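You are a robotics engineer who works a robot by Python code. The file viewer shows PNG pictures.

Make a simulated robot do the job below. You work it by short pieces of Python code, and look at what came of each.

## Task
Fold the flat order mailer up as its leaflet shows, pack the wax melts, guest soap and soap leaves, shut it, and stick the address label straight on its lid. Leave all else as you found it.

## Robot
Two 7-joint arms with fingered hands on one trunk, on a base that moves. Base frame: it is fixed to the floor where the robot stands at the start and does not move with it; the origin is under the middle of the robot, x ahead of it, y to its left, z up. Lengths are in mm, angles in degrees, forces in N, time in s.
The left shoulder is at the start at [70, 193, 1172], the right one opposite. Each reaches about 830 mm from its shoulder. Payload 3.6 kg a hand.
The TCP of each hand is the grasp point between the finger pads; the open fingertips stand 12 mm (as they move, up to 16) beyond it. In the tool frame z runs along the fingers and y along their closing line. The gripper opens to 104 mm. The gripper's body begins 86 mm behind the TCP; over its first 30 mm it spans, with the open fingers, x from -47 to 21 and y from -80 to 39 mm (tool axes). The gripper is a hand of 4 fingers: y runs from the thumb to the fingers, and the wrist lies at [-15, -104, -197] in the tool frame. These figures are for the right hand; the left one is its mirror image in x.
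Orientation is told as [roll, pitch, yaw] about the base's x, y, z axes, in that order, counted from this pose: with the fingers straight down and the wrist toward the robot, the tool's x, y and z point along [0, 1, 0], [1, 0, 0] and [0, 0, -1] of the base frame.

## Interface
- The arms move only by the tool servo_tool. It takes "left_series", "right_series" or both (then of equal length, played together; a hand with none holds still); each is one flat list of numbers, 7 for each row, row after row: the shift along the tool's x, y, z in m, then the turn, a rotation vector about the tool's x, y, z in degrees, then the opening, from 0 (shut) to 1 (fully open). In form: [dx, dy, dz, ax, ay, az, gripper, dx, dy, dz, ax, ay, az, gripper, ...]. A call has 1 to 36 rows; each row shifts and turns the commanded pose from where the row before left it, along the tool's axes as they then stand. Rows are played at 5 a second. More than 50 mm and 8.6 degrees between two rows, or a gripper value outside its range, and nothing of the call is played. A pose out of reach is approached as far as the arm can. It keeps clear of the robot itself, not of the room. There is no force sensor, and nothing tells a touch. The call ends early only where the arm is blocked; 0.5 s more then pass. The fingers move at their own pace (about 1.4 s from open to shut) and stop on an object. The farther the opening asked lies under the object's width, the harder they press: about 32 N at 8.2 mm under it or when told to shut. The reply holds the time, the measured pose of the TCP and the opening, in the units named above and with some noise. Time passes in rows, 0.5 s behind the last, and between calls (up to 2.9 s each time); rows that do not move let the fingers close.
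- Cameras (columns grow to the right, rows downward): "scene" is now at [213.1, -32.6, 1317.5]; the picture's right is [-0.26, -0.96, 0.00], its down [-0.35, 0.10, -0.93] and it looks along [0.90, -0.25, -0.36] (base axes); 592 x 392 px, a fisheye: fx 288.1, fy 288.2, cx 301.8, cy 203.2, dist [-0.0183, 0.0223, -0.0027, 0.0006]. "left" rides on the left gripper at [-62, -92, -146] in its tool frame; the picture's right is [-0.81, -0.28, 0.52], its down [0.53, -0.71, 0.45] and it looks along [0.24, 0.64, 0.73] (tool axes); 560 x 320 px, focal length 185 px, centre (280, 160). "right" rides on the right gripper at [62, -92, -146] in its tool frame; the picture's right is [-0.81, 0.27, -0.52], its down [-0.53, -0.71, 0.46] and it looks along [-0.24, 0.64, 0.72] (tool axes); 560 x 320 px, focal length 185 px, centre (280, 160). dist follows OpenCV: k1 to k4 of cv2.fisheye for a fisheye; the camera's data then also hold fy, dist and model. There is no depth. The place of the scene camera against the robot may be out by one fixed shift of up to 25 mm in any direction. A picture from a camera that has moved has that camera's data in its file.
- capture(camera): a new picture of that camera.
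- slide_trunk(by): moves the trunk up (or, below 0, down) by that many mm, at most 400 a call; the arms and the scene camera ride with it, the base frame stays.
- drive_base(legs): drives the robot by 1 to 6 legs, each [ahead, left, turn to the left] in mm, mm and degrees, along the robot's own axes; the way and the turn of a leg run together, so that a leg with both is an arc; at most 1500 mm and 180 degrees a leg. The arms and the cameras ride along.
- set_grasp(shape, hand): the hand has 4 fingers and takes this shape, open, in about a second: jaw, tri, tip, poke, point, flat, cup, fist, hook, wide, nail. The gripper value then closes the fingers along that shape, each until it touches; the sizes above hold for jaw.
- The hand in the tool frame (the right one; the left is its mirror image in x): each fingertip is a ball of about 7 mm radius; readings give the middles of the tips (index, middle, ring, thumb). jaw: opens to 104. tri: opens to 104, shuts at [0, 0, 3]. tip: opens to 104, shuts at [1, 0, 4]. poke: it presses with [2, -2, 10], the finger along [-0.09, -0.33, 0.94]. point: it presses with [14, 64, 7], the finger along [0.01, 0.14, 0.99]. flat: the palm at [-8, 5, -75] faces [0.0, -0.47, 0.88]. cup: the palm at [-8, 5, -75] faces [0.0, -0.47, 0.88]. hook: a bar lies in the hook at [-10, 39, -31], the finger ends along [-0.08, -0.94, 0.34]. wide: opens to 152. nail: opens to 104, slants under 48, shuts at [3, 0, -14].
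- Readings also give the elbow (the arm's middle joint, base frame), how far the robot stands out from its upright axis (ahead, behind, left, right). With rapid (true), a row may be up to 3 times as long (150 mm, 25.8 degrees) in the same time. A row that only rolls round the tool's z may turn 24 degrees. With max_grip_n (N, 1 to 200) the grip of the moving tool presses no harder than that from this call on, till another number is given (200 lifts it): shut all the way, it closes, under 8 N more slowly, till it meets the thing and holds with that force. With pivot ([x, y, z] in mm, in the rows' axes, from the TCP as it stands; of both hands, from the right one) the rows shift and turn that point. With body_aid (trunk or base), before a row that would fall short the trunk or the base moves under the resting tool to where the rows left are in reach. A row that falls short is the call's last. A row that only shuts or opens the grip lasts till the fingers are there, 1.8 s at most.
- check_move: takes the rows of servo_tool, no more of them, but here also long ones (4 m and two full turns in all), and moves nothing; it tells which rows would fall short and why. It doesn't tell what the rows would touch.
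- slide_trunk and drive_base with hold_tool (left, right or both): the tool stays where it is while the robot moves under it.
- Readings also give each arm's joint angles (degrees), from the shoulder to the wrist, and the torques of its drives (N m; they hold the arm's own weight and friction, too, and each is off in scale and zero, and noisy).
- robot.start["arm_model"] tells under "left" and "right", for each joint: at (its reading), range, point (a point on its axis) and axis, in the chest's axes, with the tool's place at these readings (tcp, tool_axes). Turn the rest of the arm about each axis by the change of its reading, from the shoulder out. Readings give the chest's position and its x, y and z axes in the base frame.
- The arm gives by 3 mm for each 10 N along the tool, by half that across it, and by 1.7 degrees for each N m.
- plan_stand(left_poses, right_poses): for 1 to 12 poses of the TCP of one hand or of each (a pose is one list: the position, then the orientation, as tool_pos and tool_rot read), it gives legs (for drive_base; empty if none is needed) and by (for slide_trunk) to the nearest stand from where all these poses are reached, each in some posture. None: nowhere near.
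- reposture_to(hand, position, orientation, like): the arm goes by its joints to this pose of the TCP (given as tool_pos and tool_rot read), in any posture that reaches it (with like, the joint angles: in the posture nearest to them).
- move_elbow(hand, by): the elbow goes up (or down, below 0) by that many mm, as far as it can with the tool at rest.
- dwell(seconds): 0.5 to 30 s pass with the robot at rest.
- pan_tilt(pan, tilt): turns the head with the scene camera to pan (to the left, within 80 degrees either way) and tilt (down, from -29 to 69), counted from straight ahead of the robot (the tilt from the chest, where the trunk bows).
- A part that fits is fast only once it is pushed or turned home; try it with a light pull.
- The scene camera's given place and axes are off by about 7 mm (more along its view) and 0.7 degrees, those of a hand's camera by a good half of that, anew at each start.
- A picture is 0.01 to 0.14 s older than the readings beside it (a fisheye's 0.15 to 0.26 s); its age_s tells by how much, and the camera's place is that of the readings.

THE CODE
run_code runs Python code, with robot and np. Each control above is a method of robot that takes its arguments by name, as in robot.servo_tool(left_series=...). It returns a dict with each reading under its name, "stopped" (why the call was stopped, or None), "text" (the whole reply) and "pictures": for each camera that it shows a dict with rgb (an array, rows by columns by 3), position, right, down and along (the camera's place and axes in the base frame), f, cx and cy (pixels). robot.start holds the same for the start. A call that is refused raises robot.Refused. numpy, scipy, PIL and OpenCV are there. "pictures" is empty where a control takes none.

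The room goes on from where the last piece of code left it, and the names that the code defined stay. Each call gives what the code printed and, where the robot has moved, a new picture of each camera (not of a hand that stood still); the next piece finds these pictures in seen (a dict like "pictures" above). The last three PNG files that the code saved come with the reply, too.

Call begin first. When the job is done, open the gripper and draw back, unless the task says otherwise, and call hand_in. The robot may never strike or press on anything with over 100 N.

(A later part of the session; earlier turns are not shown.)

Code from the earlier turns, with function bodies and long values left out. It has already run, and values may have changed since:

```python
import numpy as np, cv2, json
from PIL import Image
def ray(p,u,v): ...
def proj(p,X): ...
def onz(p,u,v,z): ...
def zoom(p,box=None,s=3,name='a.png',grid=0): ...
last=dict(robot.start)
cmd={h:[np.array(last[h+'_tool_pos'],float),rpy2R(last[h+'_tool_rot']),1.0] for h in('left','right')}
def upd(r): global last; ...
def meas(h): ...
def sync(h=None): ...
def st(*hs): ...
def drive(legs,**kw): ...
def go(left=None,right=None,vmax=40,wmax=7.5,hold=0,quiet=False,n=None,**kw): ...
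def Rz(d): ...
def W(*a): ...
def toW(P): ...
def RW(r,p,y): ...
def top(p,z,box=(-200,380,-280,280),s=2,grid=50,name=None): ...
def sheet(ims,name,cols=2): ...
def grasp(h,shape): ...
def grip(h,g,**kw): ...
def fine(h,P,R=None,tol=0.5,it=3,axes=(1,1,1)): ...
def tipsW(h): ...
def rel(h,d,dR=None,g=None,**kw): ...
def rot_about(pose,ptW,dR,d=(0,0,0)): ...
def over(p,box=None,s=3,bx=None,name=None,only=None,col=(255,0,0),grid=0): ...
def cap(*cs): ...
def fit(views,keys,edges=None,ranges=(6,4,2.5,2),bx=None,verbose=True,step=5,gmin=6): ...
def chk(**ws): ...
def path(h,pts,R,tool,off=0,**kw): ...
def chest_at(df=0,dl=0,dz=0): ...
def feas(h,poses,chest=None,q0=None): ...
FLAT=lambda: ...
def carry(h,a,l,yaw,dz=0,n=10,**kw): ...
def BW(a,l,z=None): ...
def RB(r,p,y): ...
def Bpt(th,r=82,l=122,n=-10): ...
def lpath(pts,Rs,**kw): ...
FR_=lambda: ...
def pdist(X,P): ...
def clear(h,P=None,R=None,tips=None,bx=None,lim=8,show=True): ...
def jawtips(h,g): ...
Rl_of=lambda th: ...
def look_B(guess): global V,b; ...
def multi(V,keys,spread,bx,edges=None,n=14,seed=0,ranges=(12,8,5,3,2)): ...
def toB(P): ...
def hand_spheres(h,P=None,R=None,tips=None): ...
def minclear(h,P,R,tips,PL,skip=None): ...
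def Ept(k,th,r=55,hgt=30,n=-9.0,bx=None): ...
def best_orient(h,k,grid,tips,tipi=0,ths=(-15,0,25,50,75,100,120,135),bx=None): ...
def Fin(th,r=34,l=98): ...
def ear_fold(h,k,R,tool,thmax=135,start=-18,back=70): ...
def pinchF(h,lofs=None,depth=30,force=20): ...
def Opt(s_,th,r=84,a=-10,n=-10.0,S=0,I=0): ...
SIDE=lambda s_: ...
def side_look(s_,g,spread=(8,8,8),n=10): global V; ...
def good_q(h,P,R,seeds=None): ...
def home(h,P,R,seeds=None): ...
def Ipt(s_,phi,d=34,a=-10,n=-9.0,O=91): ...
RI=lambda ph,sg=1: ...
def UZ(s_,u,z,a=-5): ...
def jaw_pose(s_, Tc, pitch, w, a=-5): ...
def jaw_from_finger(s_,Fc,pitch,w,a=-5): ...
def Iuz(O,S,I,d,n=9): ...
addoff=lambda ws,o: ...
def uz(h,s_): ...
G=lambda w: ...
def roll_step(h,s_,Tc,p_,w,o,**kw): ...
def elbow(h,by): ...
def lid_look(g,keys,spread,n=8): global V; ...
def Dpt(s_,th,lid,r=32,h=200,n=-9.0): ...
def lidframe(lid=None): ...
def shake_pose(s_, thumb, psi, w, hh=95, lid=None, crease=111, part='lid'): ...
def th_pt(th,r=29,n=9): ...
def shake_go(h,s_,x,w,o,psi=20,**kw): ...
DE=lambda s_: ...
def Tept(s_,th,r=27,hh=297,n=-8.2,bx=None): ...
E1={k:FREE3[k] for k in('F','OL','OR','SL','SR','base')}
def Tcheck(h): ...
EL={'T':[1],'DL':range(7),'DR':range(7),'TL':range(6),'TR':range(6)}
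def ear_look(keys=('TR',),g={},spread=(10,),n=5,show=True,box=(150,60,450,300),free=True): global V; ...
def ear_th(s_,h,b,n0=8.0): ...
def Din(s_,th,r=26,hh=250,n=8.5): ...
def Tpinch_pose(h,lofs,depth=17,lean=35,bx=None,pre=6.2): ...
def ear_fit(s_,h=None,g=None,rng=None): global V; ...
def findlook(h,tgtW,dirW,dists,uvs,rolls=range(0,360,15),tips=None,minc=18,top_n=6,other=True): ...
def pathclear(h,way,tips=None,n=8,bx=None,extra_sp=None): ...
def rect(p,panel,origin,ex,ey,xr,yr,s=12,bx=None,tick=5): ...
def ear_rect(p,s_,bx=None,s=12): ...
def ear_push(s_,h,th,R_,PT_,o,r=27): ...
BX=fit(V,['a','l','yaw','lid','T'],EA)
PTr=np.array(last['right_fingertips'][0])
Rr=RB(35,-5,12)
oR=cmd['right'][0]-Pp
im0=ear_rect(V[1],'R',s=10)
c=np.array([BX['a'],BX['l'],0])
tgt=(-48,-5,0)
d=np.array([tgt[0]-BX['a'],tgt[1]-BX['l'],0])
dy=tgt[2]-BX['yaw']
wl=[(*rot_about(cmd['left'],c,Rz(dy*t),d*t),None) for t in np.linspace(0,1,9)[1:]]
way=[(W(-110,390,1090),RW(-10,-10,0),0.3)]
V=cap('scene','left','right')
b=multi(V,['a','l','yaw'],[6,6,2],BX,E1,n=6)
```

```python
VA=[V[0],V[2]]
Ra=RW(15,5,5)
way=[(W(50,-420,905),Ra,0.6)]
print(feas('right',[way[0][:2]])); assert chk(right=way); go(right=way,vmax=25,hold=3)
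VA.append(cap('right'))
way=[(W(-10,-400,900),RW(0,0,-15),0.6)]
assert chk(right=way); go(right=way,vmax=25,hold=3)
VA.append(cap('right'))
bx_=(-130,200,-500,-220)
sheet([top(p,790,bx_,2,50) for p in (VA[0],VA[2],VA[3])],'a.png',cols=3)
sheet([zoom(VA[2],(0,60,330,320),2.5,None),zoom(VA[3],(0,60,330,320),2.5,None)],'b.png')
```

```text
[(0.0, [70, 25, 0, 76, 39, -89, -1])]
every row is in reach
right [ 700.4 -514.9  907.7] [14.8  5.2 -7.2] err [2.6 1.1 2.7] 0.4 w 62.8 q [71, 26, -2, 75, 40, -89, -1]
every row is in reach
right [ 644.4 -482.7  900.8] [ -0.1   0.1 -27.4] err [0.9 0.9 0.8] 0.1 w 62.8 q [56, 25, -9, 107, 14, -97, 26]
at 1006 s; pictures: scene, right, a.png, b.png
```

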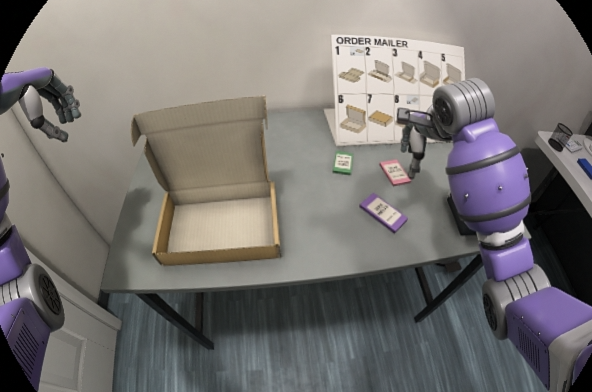

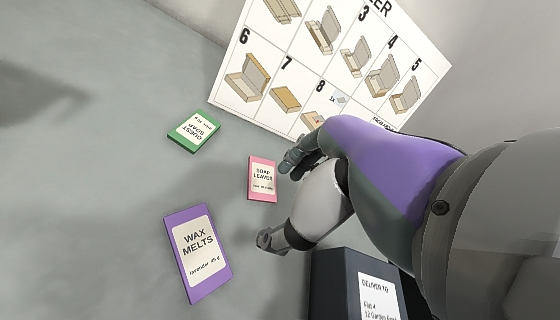

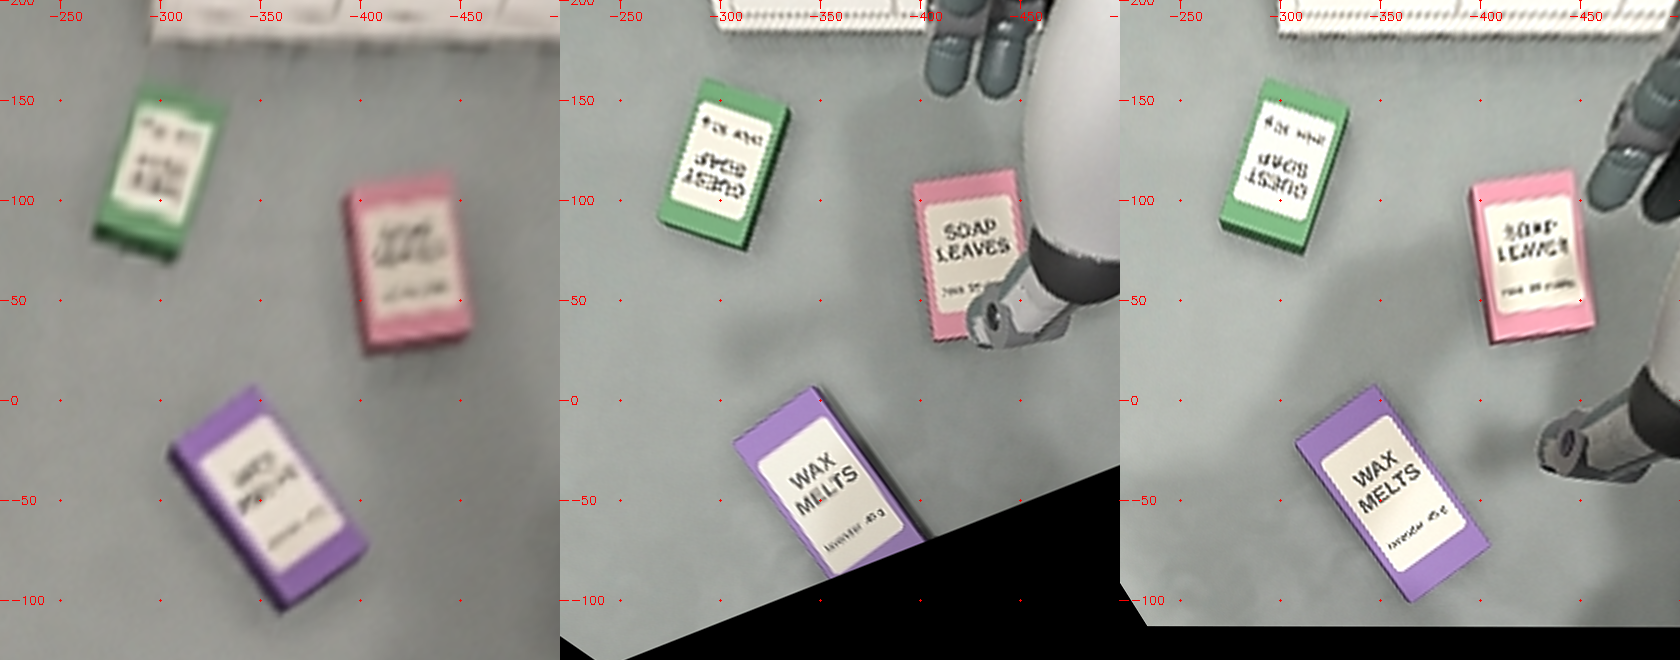

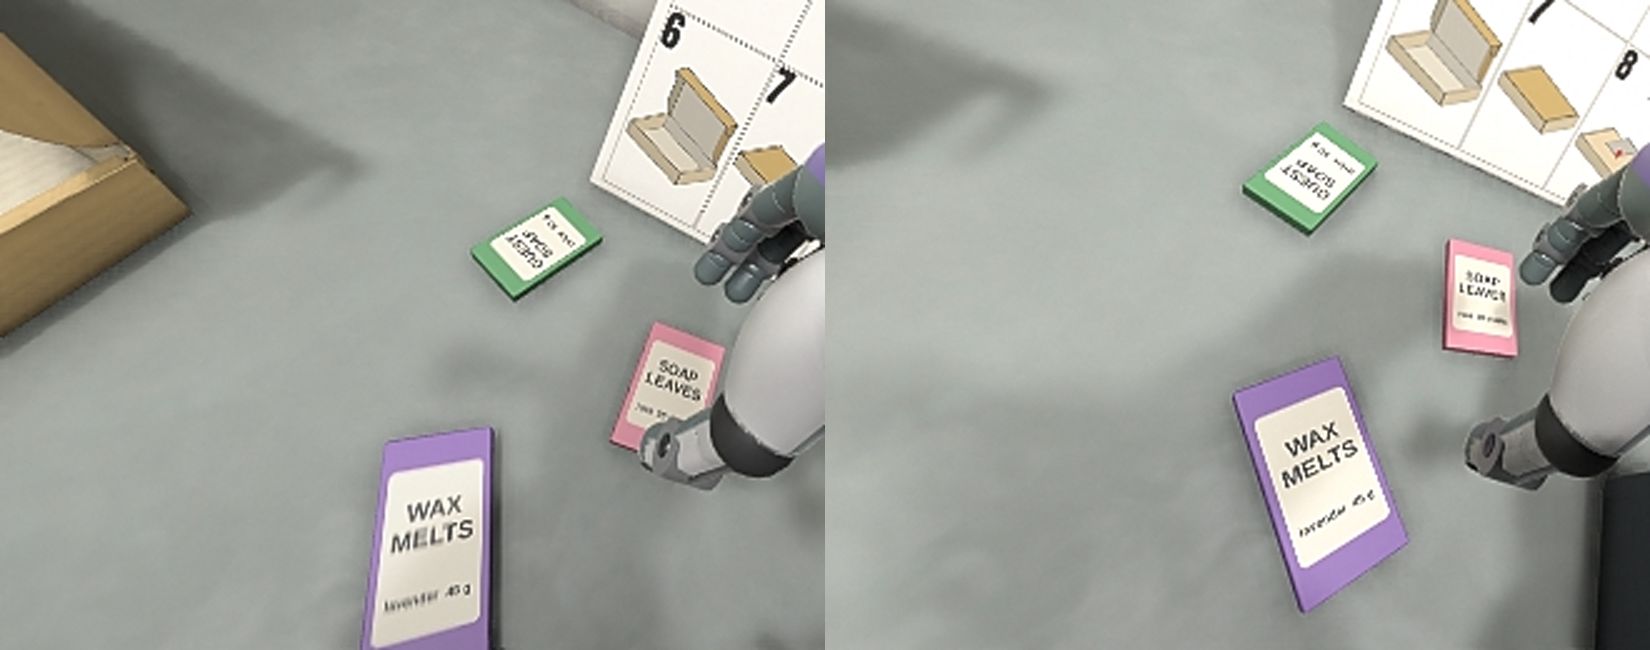

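```python
IT={'wax':dict(c=(-46.4,-356.5),ang=35.1,L=99,Wd=48.8),'green':dict(c=(120.3,-302.8),ang=-18.6,L=71,Wd=43.5),'pink':dict(c=(72.5,-426.3),ang=7.4,L=78,Wd=51)}
def patch(p,it,z,f=0.85,s=1.5):
    xs=np.arange(-it['L']/2*f,it['L']/2*f,1/s); ys=np.arange(-it['Wd']/2*f*1.1,it['Wd']/2*f*1.1,1/s); X,Y=np.meshgrid(xs,ys)
    Q=np.c_[X.ravel(),Y.ravel(),np.zeros(X.size)]@Rz(it['ang']).T+[*it['c'],z]
    uv=np.nan_to_num(proj(p,W(Q)),nan=-10).astype(np.float32).reshape(*X.shape,2)
    g=cv2.remap(np.ascontiguousarray(p['rgb']),uv[...,0],uv[...,1],cv2.INTER_LINEAR).astype(np.float32)[...,1 if it is not IT['green'] else 0]
    g=cv2.GaussianBlur(g,(0,0),1.5); return (g-g.mean())/g.std()
for k,it in IT.items():
    out=[]
    for i,j in((0,3),(1,3),(0,1)):
        zs=np.arange(780,800,0.5); sc=[(patch(VA[i],it,z)*patch(VA[j],it,z)).mean() for z in zs]; out.append((float(zs[np.argmax(sc)]),round(max(sc),2)))
    print(k,out)
sheet([zoom(VA[3],(235,145,295,215),8,None),zoom(VA[3],(160,100,230,165),8,None),zoom(VA[1],(210,200,270,260),8,None),zoom(VA[1],(135,235,205,320),6,None)],'a.png')
```

```text
wax [(790.5, np.float32(0.89)), (795.0, np.float32(0.9)), (792.0, np.float32(0.94))]
green [(787.5, np.float32(0.89)), (796.0, np.float32(0.98)), (791.0, np.float32(0.92))]
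pink [(782.5, np.float32(0.88)), (791.5, np.float32(0.84)), (788.5, np.float32(0.88))]
at 1006 s; pictures: a.png
```

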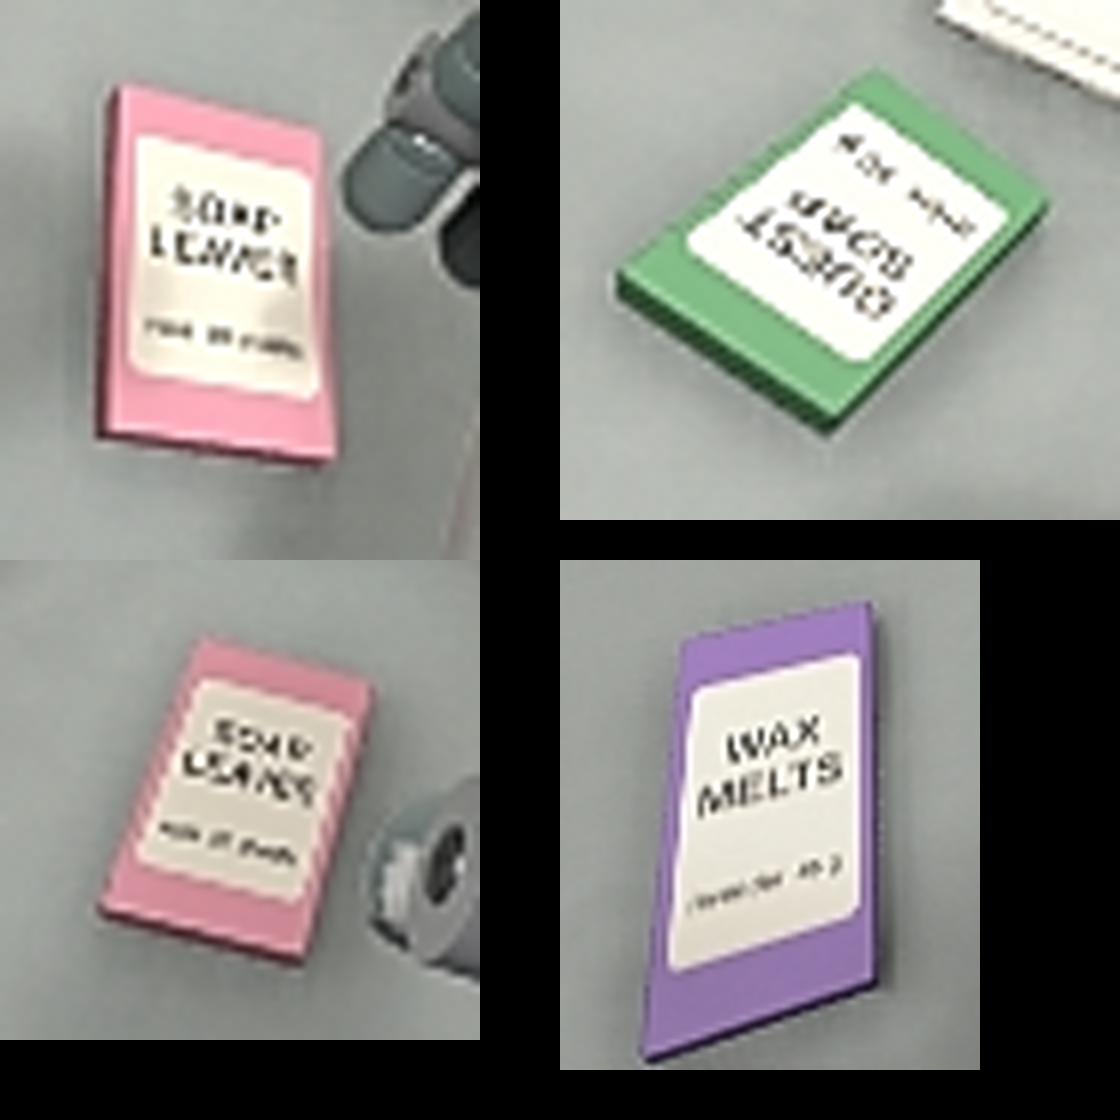

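```python
drive([[55,0,0]])
V=cap('scene','left','right'); b=fit(V,['a','l','yaw'],E1); BX.update(b)
def pick(k,head,wd,xo=-4,open_by=16,force=14,zs=780.5,lift=40,pre=None):
    it=IT[k]; R=RW(0,0,head); g=G(wd+open_by)
    c=W(*it['c'],0)-R@np.array([xo,0,0]); 
    way=([] if pre is None else pre)+[(c+[0,0,870],R,g),(c+[0,0,815],R,g)]
    print(feas('right',[w[:2] for w in way])); assert chk(right=way)
    go(right=way,vmax=25,hold=2,quiet=True)
    t=np.array(last['right_fingertips']); low=(t@R.T)[:,2].min()-7.2; z=zs-low
    fine('right',c+[0,0,z+16],R,tol=0.7)
    return z
zz=pick('wax',-54.9,49); print(zz,last['right_gripper_width'])
p=cap('right'); o=top(p,791.5,(-120,30,-430,-280),4,50)
for t in tipsW('right'): cv2.circle(o,(int((-280-t[1])*4),int((30-t[0])*4)),28,(255,255,0),1)
Image.fromarray(o).save('a.png'); st('right')
```

```text
base [201.5, -110.1, -12.3] [633.0, 260.0, 435.0, 387.0]
{'a': -45.3, 'l': -2.6, 'yaw': -0.0} n [129, 43, 0] med 0.47
[(0.0, [45, 2, -10, 119, -32, -114, 46]), (0.0, [39, 2, -10, 114, -31, -105, 51])]
every row is in reach
792.4 65.2
right [ 620.5 -430.3  808.5] [ -0.3   0.  -67.3] err [ 0.3  1.4 -0.1] 0.5 w 65.2 q [39, 3, -11, 114, -29, -105, 53]
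at 1012 s; pictures: scene, right, left, a.png
```

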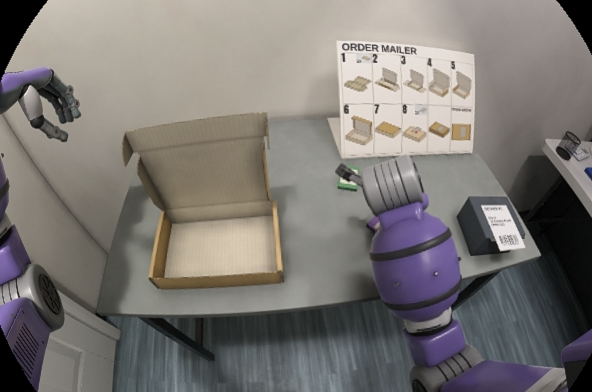

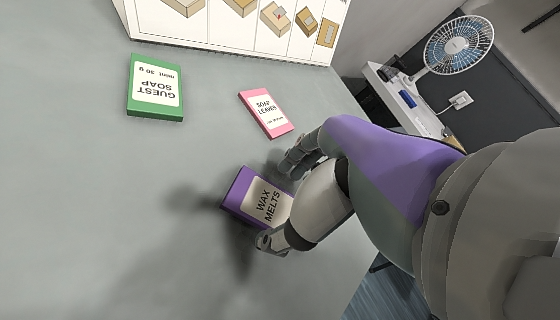

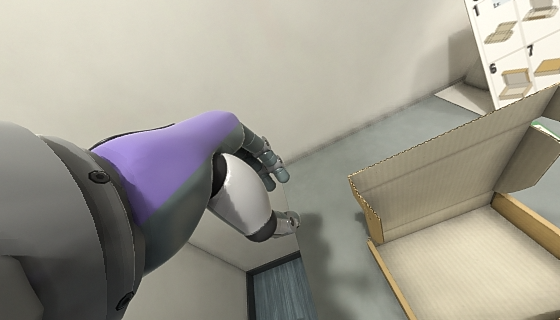

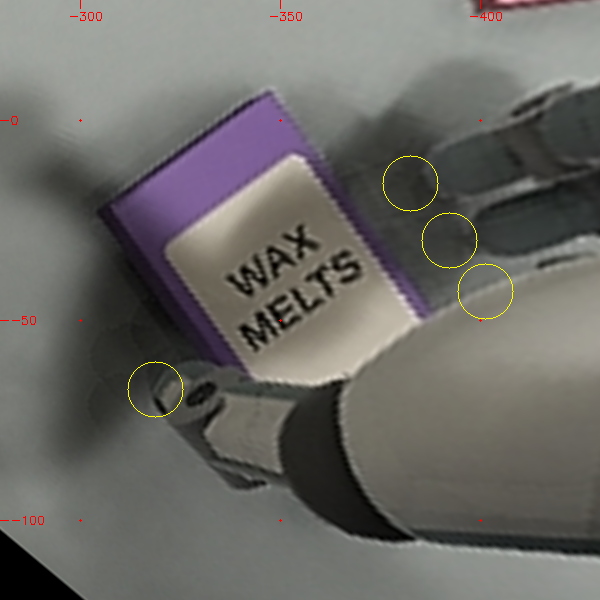

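```python
def close_lift(dz=-15.5,force=14):
    rel('right',(0,0,dz),vmax=6,hold=1); print(tipsW('right')[:,2])
    grip('right',0.0,max_grip_n=force,hold=3); print('w',last['right_gripper_width'],tipsW('right')[:,2],toW(meas('right')[0]))
    zg=toW(meas('right')[0])[2]
    rel('right',(0,0,12),vmax=4); rel('right',(0,0,40),vmax=12,hold=1); print('w',last['right_gripper_width'])
    return zg
zg=close_lift()
V=cap('scene','left','right'); sheet([zoom(V[2],(180,130,380,290),3,None),zoom(V[0],(320,150,440,270),4,None)],'a.png')
```

```text
[789.8 790.  794.6 791.5]
w 44.4 [789.9 789.9 794.4 791.7] [ -43.6 -353.4  794.4]
w 43.7
at 1017 s; pictures: scene, right, a.png
```

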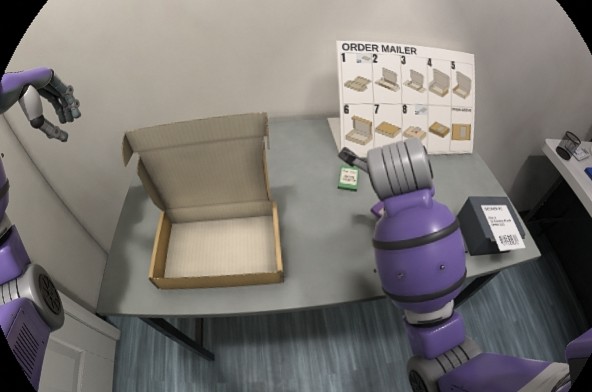

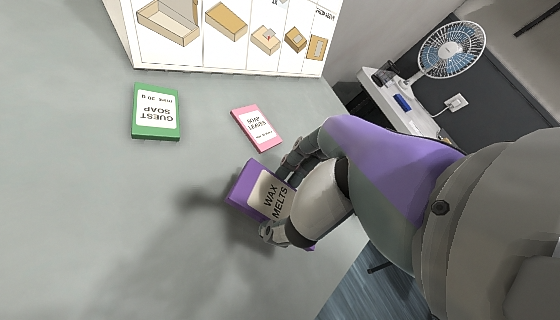

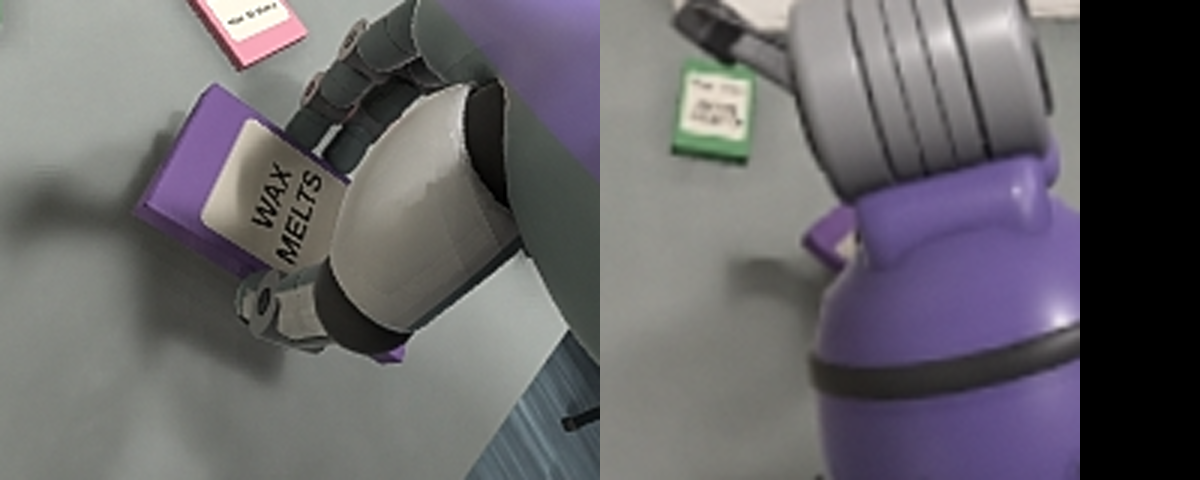

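```python
def place(a,l,head,zg,wd,xo=-4,pre=(),force=14):
    R=RB(0,0,head); c=W(BW(a,l,0))-R@np.array([xo,0,0]); c[2]=0
    way=list(pre)+[(W(BW(-50,-190,880)),RB(0,0,head-10),None),(W(BW(-50,min(l,-30),880)),R,None),(c+[0,0,870],R,None),(c+[0,0,zg+14],R,None)]
    pc=pathclear('right',way); print(feas('right',[w[:2] for w in way])); assert chk(right=way) and min(m[0][0] for m in pc)>5
    go(right=way,vmax=18,wmax=5,hold=1,quiet=True); print('w',last['right_gripper_width'])
    fine('right',c+[0,0,zg+14],R,tol=0.7)
    rel('right',(0,0,-12),vmax=4,hold=1); print(toW(meas('right')[0]))
    grip('right',G(wd+9),hold=3); print('w',last['right_gripper_width'])
    rel('right',(0,0,22),vmax=6,hold=1)
place(6,35,0,zg,49)
V=cap('scene','left','right'); sheet([zoom(V[2],(100,100,380,320),2.5,None),top(V[1],794,(-140,60,-140,140),2.5,50)],'a.png')
```

```text
right box/table/other: [[(70.8, 'OR'), 57, 260], [(32.9, 'DR'), 88, 116], [(14.3, 'lid'), 78, 73], [(13.6, 'base'), 16, 75]]
[(0.0, [40, 1, -31, 132, -18, -112, 31]), (0.0, [46, -14, -47, 112, -24, -108, 36]), (0.0, [56, -22, -46, 88, -22, -98, 43]), (0.0, [53, -20, -47, 82, -22, -89, 47])]
every row is in reach
w 42.6
[-39.2  35.9 796. ]
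w 59.5
at 1028 s; pictures: scene, right, a.png
```

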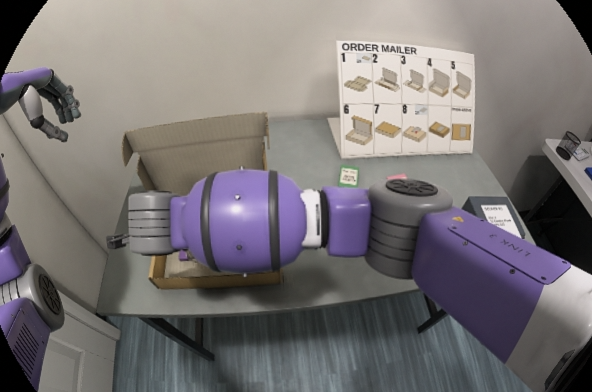

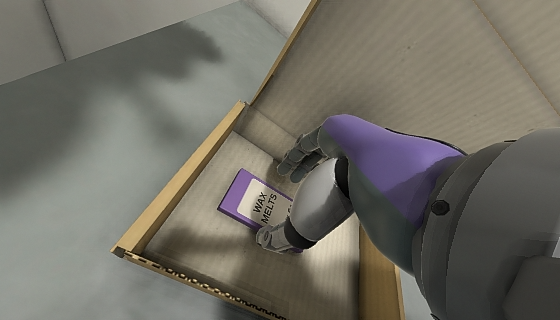

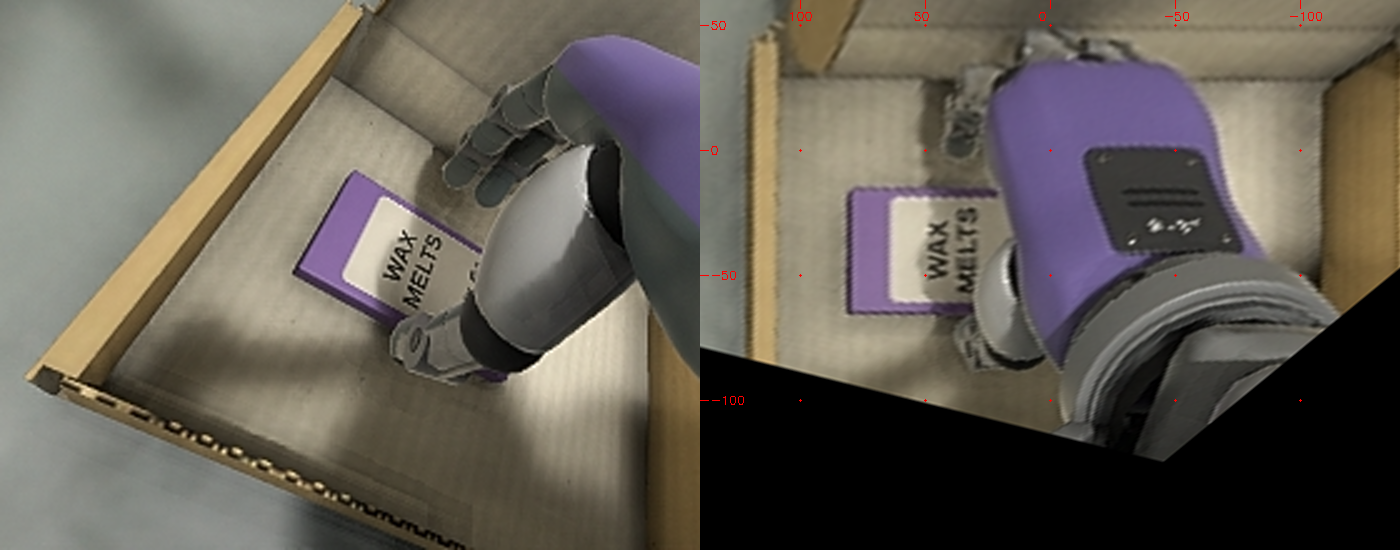

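```python
R=RB(0,0,5)
way=[(W(BW(-20,40,835)),R,G(30)),(W(BW(-42,42,830)),R,0.08)]
pathclear('right',way,tips=jawtips('right',0.3)); assert chk(right=way+[(W(BW(-42,42,796)),R,0.08),(W(BW(6,42,796)),R,0.08)])
go(right=way,vmax=12,hold=3,quiet=True,max_grip_n=200); fine('right',W(BW(-42,42,812)),RB(0,0,0),tol=0.7); clear('right',lim=12)
rel('right',(0,0,-16),vmax=6,hold=1); print(toB(tipsW('right')))
rel('right',Rz(BX['yaw'])@np.array([46,0,0]),vmax=6,hold=1); print(toB(tipsW('right')))
rel('right',(-12,0,0),vmax=6); rel('right',(-25,0,70),vmax=14)
way=[(W(BW(-50,-30,890)),RB(0,0,10),0.3),(W(BW(-50,-190,890)),RB(0,0,20),0.3)]
pathclear('right',way); assert chk(right=way); go(right=way,vmax=25,hold=1)
V=cap('scene','left','right'); b=fit(V,['a','l','yaw'],E1); BX.update(b)
sheet([top(V[0],794,(-140,60,-140,140),2.5,50),top(V[1],794,(-140,60,-140,140),2.5,50)],'a.png')
```

```text
right box/table/other: [[(20.7, 'lid'), 27, 72], [(2.5, 'F'), 38, 61]]
every row is in reach
right {'F': (0, [0, -27, -16])}
[[-31.1  47.5  13.1]
 [-30.9  30.6  11.9]
 [-29.6  14.8  16.7]
 [-53.5  41.3  14.4]]
[[ 13.9  49.9  13.2]
 [ 15.3  33.   12.9]
 [ 15.4  17.1  16.9]
 [-10.5  44.   12.9]]
right box/table/other: [[(40.3, 'F'), 78, 63], [(35.4, 'DR'), 98, 156]]
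every row is in reach
right [ 604.6 -262.4  889.6] [ 0.1 -0.1  7.6] err [-0.1  0.4 -0.4] 0.1 w 31.1 q [95, 47, -85, 134, 36, -78, 70]
{'a': -52.0, 'l': -3.2, 'yaw': -0.9} n [143, 40, 135] med 0.28
at 1040 s; pictures: scene, right, a.png
```

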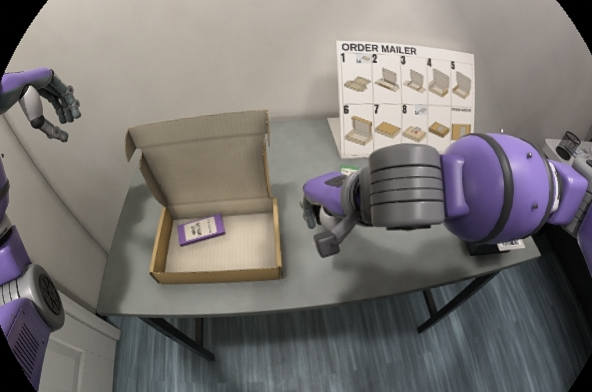

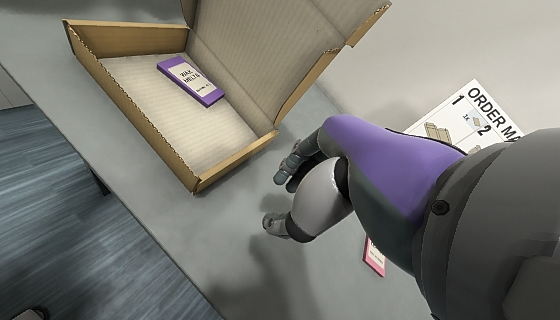

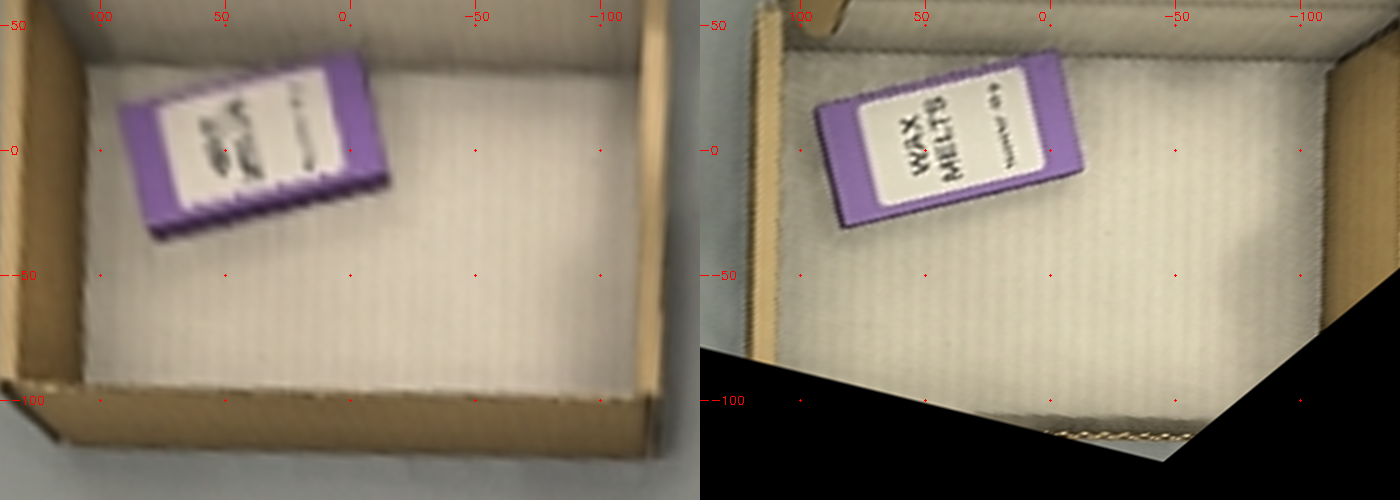

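```python
b=multi(V,['a','l','yaw'],[4,4,2],dict(BX,a=-36),E1,n=6); BX.update(b)
pre=[(W(0,-280,890),RW(0,0,45),G(60))]
zz=pick('green',71.4,43.5,pre=pre); print(zz,last['right_gripper_width'],toW(last['right_elbow']))
p=cap('right'); o=top(p,791.5,(50,200,-380,-230),4,50)
for t in tipsW('right'): cv2.circle(o,(int((-230-t[1])*4),int((200-t[0])*4)),28,(255,255,0),1)
Image.fromarray(o).save('a.png'); st('right')
```

```text
score 11752
{'a': -34.7, 'l': -3.5, 'yaw': -1.2} n [161, 53, 158] med 0.26
[(0.0, [95, 57, -77, 108, 73, -51, 7]), (0.0, [96, 31, -63, 52, 98, -70, -61]), (0.0, [92, 28, -63, 44, 98, -66, -68])]
every row is in reach
791.9 59.6 [-180.2 -441.8 1069.3]
right [ 789.2 -413.6  808.3] [ 0.  0. 59.] err [2.  2.6 1.6] 0.1 w 59.6 q [96, 28, -75, 42, 109, -62, -71]
at 1046 s; pictures: scene, right, a.png
```

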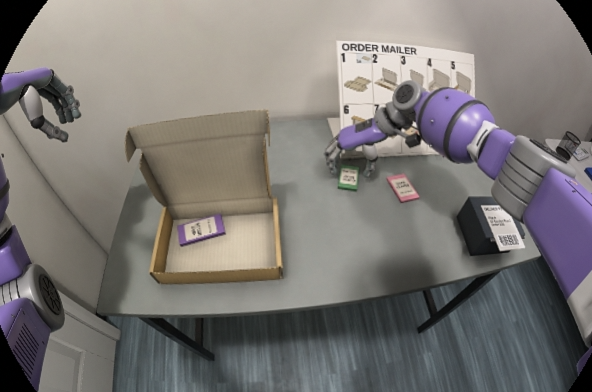

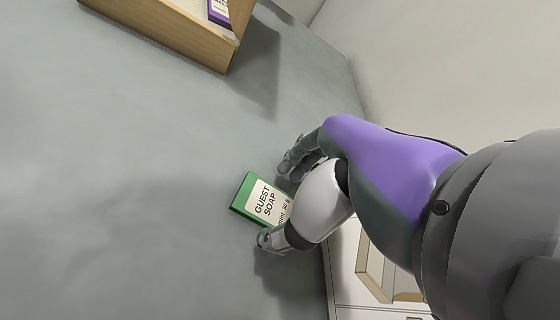

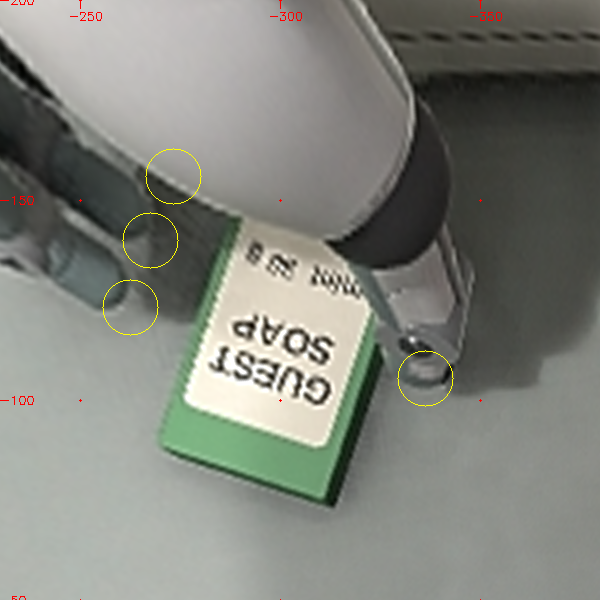

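```python
go(right=(cmd['right'][0]+cmd['right'][1]@np.array([5,0,0.]),None,None),vmax=5,quiet=True)
zg=close_lift(dz=-17.0)
V=cap('scene','left','right'); zoom(V[2],(180,130,380,290),3,'a.png')
R=RB(0,0,80); c=W(BW(-32,30,0))-R@np.array([-9,0,0]); c[2]=0
way=[(W(20,-280,880),RW(0,0,72),None),(W(BW(-45,-200,880)),R,None),(W(BW(-45,-30,880)),R,None),(c+[0,0,870],R,None),(c+[0,0,zg+14],R,None),(c+[0,0,zg+2],R,None)]
pc=pathclear('right',way,tips=jawtips('right',0.52)); print(feas('right',[w[:2] for w in way])); chk(right=way)
```

```text
[788.5 788.9 792.6 789.3]
w 42.8 [788.5 788.3 792.4 789.5] [ 113.7 -298.7  792.3]
w 37.1
right box/table/other: [[(99, None), 55, 432], [(51.8, 'DR'), 88, 352], [(33.1, 'DR'), 88, 210], [(41.2, 'DL'), 78, 168], [(11.8, 'base'), 15, 171], [(-0.2, 'base'), 3, 188]]
[(0.0, [99, 50, -79, 89, 101, -56, -41]), (0.0, [97, 52, -82, 114, 87, -52, -21]), (0.0, [99, 23, -84, 103, 72, -55, 0]), (0.0, [98, 12, -85, 93, 70, -54, 2]), (0.0, [93, 11, -89, 87, 67, -48, -2]), (0.0, [92, 10, -89, 86, 66, -47, -3])]
every row is in reach
at 1051 s; pictures: scene, right, a.png
```

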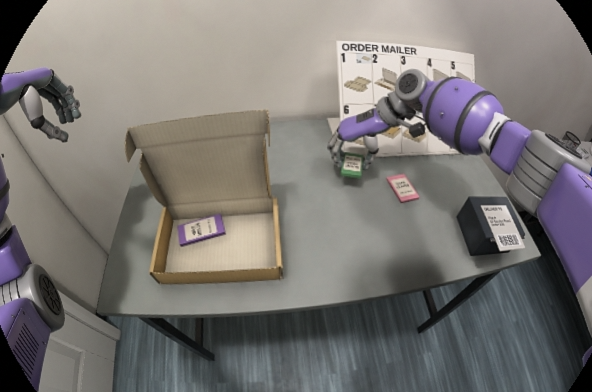

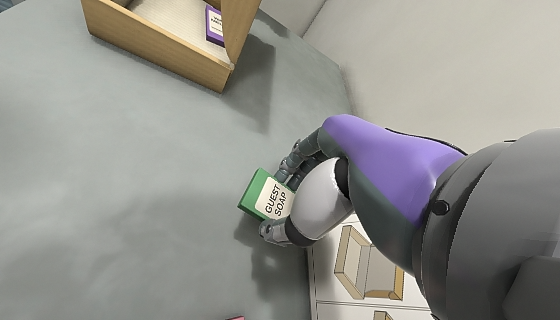

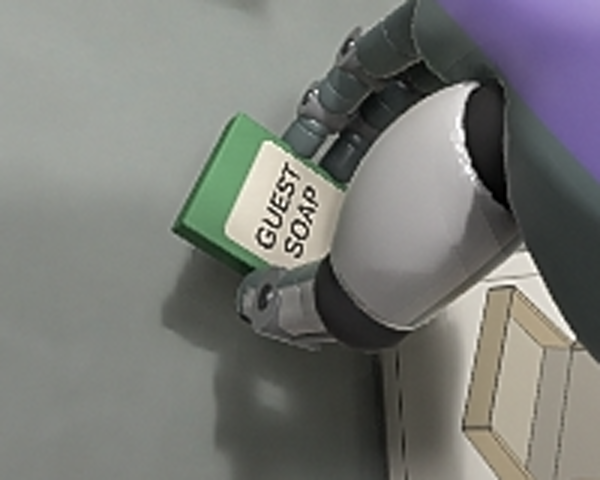

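```python
print(last['right_fingertips'])
upd(robot.dwell(seconds=1)); print(last['right_fingertips'],last['right_gripper_width'])
p=cap('right'); P,R_=meas('right')
# corners of the soap top seen from the camera, on the tool plane z=0
def ontool(p,u,v,zt):
    o,d=ray(p,u,v); o=R_.T@(o-P); d=R_.T@d; return o+d*(zt-o[2])/d[2]
for u,v in((260,168),(238,205)): print(ontool(p,u,v,0.5))
zoom(p,(220,140,340,260),6,'a.png',grid=10)
```

```text
[[6.1, 23.6, 3.1], [-11.1, 24.2, 4.2], [-27.5, 22.3, 0.3], [-0.1, -30.2, 3.1]]
[[6.1, 23.6, 3.1], [-11.1, 24.2, 4.2], [-27.5, 22.3, 0.3], [-0.1, -30.2, 3.1]] 37.1
[30.1 20.4  0.5]
[ 33.4 -25.1   0.5]
at 1052 s; pictures: scene, a.png
```

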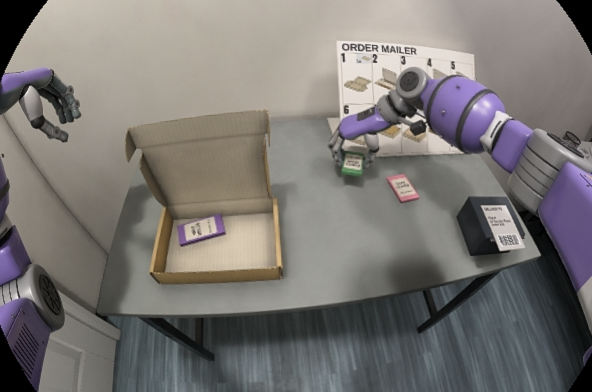

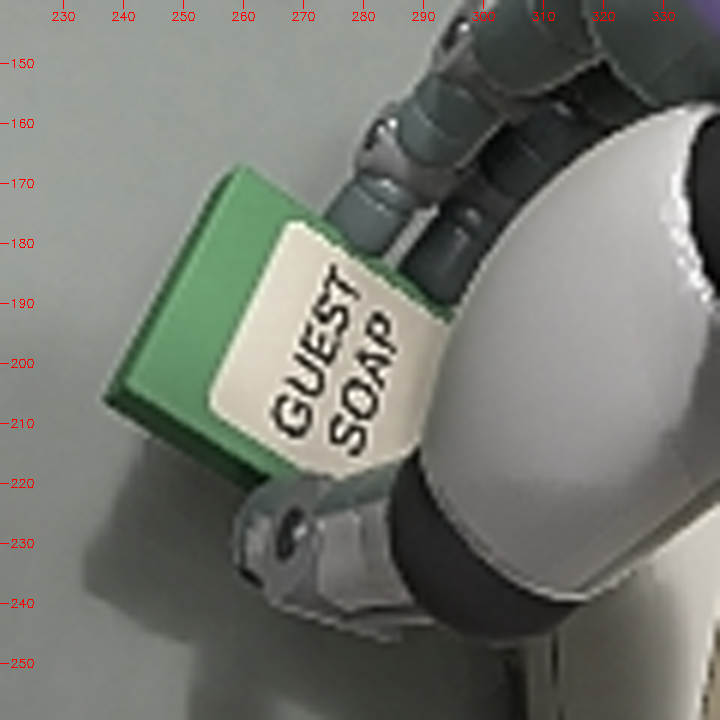

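```python
R=RB(0,0,80); c=W(BW(-31,30,0))-R@np.array([-6,-3,0]); c[2]=0
way=[(W(20,-280,880),RW(0,0,72),None),(W(BW(-45,-200,880)),R,None),(W(BW(-45,-30,880)),R,None),(c+[0,0,870],R,None),(c+[0,0,zg+30],R,None)]
go(right=way,vmax=18,wmax=5,hold=1,quiet=True); print('w',last['right_gripper_width'])
fine('right',c+[0,0,zg+24],R,tol=0.7); p=cap('right'); im0=zoom(p,(180,130,380,290),3,None)
rel('right',(0,0,-21),vmax=4,hold=1); print(toW(meas('right')[0]))
grip('right',G(53),hold=3); print('w',last['right_gripper_width'])
rel('right',(0,0,22),vmax=6,hold=1); rel('right',(-8,0,60),vmax=14)
way=[(W(BW(-45,-30,885)),R,0.5),(W(BW(-45,-200,885)),RB(0,0,50),0.5),(W(0,-340,880),RW(0,0,15),0.9)]
pathclear('right',way); assert chk(right=way); go(right=way,vmax=25,hold=1,max_grip_n=200)
V=cap('scene','left','right'); b=fit(V,['a','l','yaw'],E1); BX.update(b)
sheet([im0,top(V[1],794,(-140,60,-140,140),2.5,50)],'a.png')
```

```text
w 36.3
[-71.4  33.2 796.7]
w 54.5
right box/table/other: [[(45.8, 'TR'), 87, 167], [(24.4, 'DR'), 93, 227], [(70.1, 'DR'), 88, 381]]
every row is in reach
right [ 665.6 -424.9  879.8] [-0.1  0.3  2.4] err [-0.5  2.3 -0.2] 0.4 w 94.3 q [97, 63, -83, 115, 51, -56, 46]
{'a': -34.9, 'l': -3.9, 'yaw': -1.1} n [161, 52, 61] med 0.27
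at 1070 s; pictures: scene, right, a.png
```

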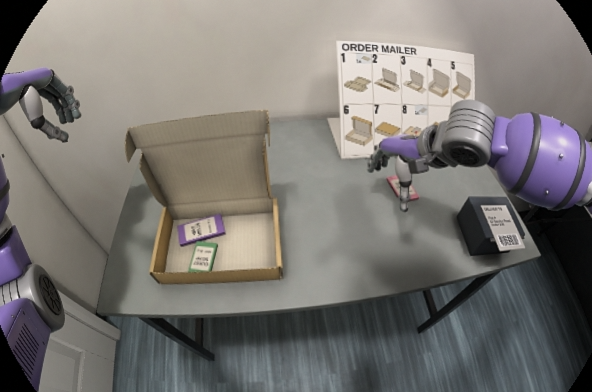

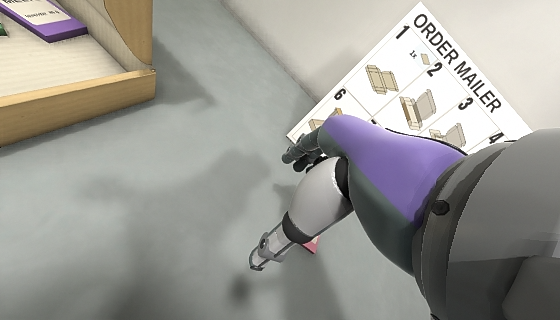

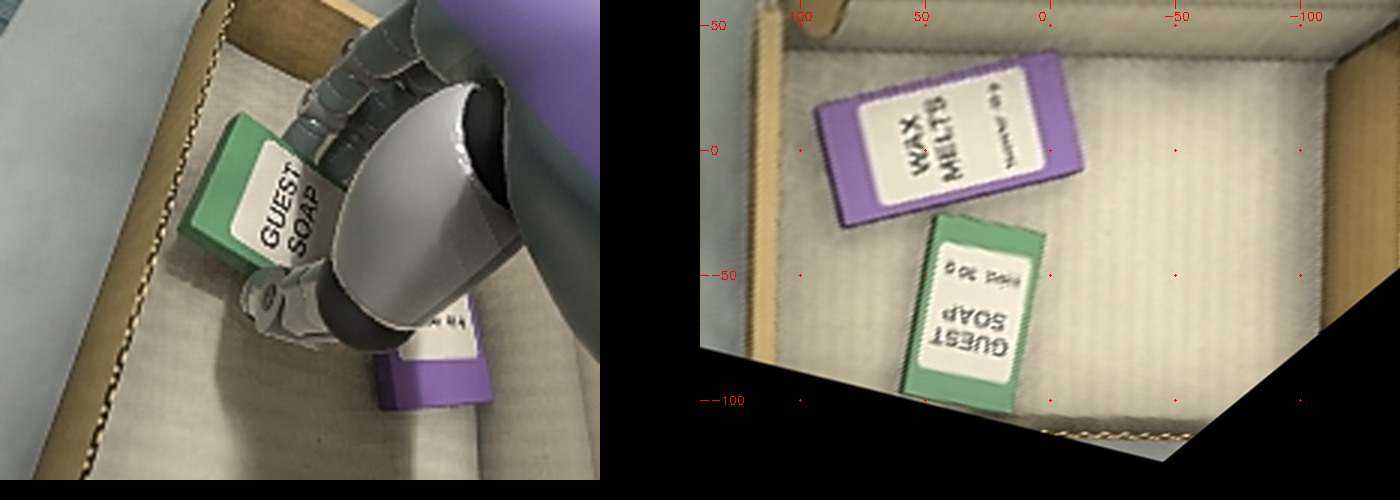

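```python
elbow('right',-120)
zz=pick('pink',7.4,78,xo=-5,open_by=14); print(zz,last['right_gripper_width'],toW(last['right_elbow']),last['right_fingertips'])
p=cap('right'); o=top(p,788,(0,150,-500,-350),4,50)
for t in tipsW('right'): cv2.circle(o,(int((-350-t[1])*4),int((150-t[0])*4)),28,(255,255,0),1)
Image.fromarray(o).save('a.png'); st('right')
```

```text
right [59, 50, -33, 115, 44, -75, 27]
[(0.0, [65, 48, -32, 94, 47, -69, 18]), (0.0, [61, 46, -33, 89, 44, -61, 16])]
every row is in reach
791.7 94.3 [-306.5 -532.5  988.9] [[6.5, 52.9, 4.0], [-10.8, 52.7, 3.4], [-28.8, 54.2, -0.4], [-0.5, -54.9, 3.6]]
right [ 718.4 -521.6  808.1] [-0.2 -0.3 -4.9] err [-1.1  2.9  0.7] 0.1 w 94.3 q [60, 46, -33, 88, 44, -60, 16]
at 1075 s; pictures: scene, right, a.png
```

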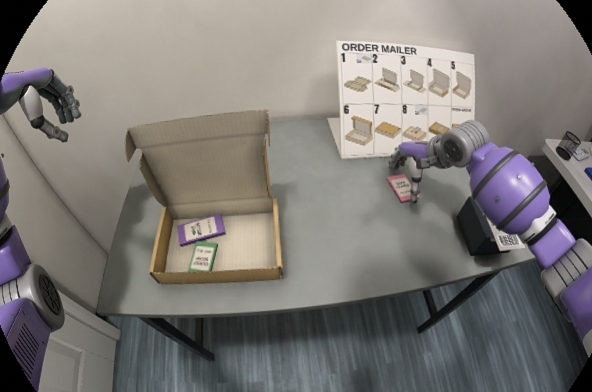

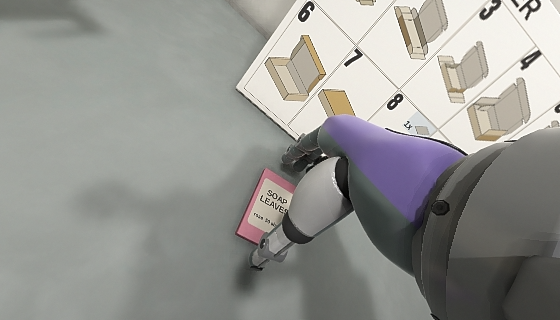

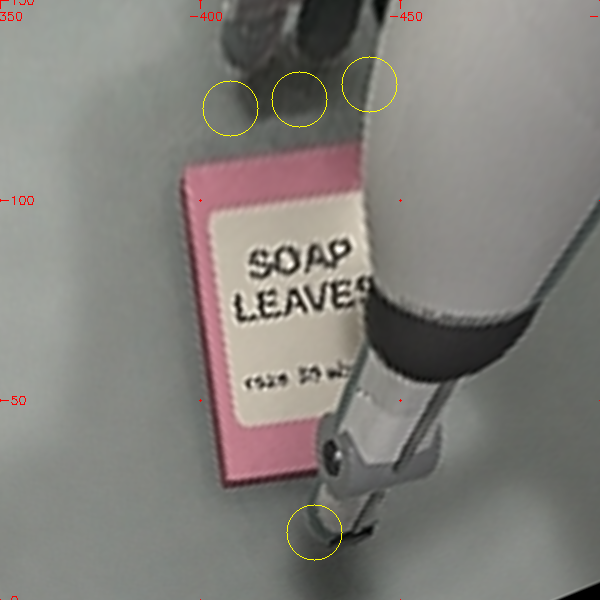

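```python
zg=close_lift(dz=-17.8,force=10)
upd(robot.dwell(seconds=0.7)); print(last['right_fingertips'],last['right_gripper_width'])
V=cap('scene','left','right'); sheet([zoom(V[2],(180,130,380,290),3,None),zoom(V[0],(350,130,470,230),5,None)],'a.png')
```

```text
[787.  787.7 791.6 786.1]
w 78.8 [787.1 786.7 791.2 787.7] [  73.3 -421.5  790.6]
w 76.6
[[6.6, 42.4, 3.5], [-11.3, 42.3, 3.7], [-27.6, 39.3, 0.1], [-0.4, -46.5, 3.0]] 76.6
at 1081 s; pictures: scene, right, a.png
```

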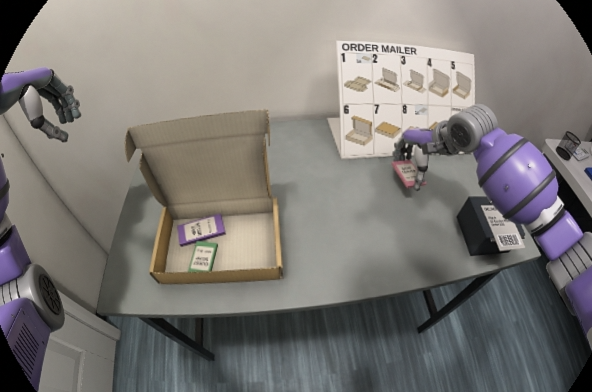

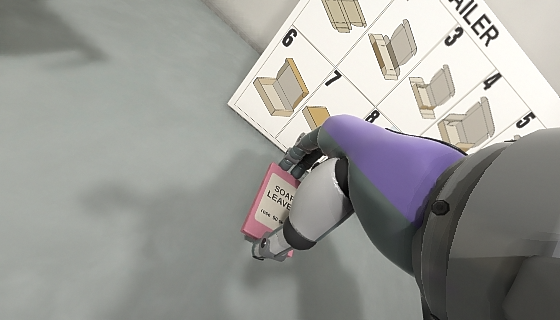

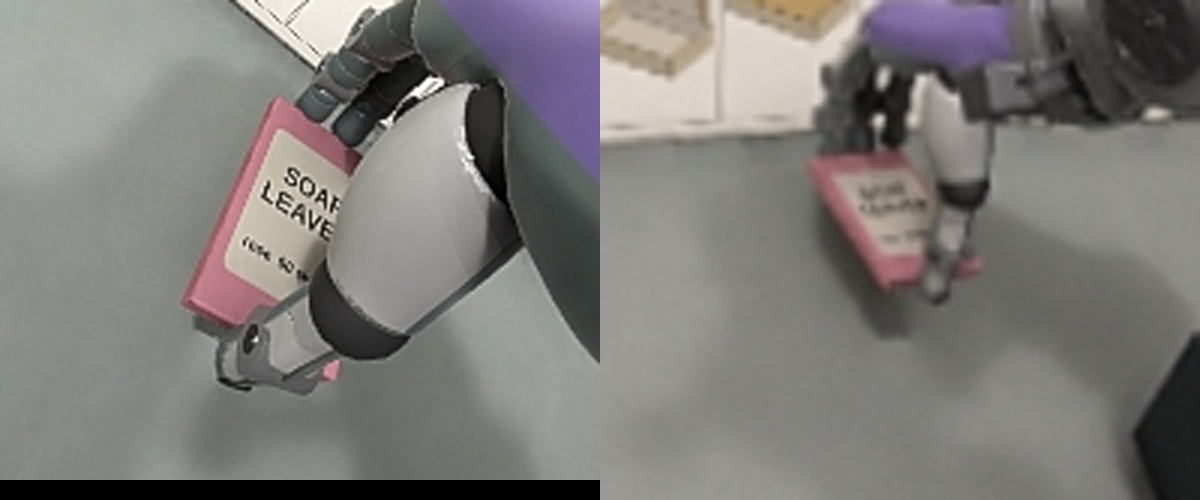

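```python
R=RB(0,0,3); c=W(BW(-3,-52,0))-R@np.array([-5,-2,0]); c[2]=0
way=[(W(0,-330,880),RW(0,0,5),None),(W(BW(-55,-200,880)),R,None),(W(BW(-55,-48,880)),R,None),(c+[0,0,865],R,None),(c+[0,0,zg+24],R,None)]
pc=pathclear('right',way+[(c+[0,0,zg+4],R,None)],tips=jawtips('right',0.85)); print(feas('right',[w[:2] for w in way]))
assert chk(right=way) and min(m[0][0] for m in pc[:-1])>4
go(right=way,vmax=16,wmax=5,hold=1,quiet=True); print('w',last['right_gripper_width'])
fine('right',c+[0,0,zg+22],R,tol=0.7)
rel('right',(0,0,-19),vmax=4,hold=1); print(toW(meas('right')[0]))
grip('right',G(87),hold=3); print('w',last['right_gripper_width'])
rel('right',(0,0,22),vmax=6,hold=1); rel('right',(-3,0,50),vmax=14)
way=[(W(BW(-55,-48,885)),R,0.4),(W(BW(-55,-200,900)),RB(0,0,5),0.4),(W(-30,-330,980),RW(10,0,5),0.4)]
pathclear('right',way); assert chk(right=way); go(right=way,vmax=25,hold=1,max_grip_n=200)
V=cap('scene','left','right'); b=multi(V,['a','l','yaw'],[5,5,2],BX,E1,n=4); BX.update(b)
sheet([top(V[0],794,(-140,60,-140,140),2.5,50),top(V[1],794,(-140,60,-140,140),2.5,50)],'a.png')
```

```text
right box/table/other: [[(99, None), 55, 428], [(75.6, 'SR'), 88, 289], [(23.0, 'DR'), 88, 139], [(8.9, 'lid'), 73, 140], [(9.0, 'lid'), 23, 155], [(0.1, 'base'), 3, 162]]
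[(0.0, [59, 45, -33, 117, 35, -83, 38]), (0.0, [57, 29, -47, 134, 15, -106, 55]), (0.0, [66, 3, -61, 115, 3, -112, 61]), (0.0, [68, 3, -58, 104, 5, -102, 58]), (0.0, [64, 5, -61, 100, 3, -95, 60])]
every row is in reach
w 74.8
[-35.8 -50.8 795.5]
w 88.3
right box/table/other: [[(17.9, 'lid'), 76, 139], [(22.6, 'DR'), 95, 158], [(91.3, 'DR'), 99, 312]]
every row is in reach
right [ 639.5 -408.2  983.2] [10.   0.2 -7.2] err [0.5 2.8 3.2] 0.3 w 42.8 q [63, 49, -20, 125, 53, -92, 42]
score 9114
{'a': -34.6, 'l': -3.8, 'yaw': -1.2} n [162, 52, 98] med 0.27
at 1100 s; pictures: scene, right, a.png
```

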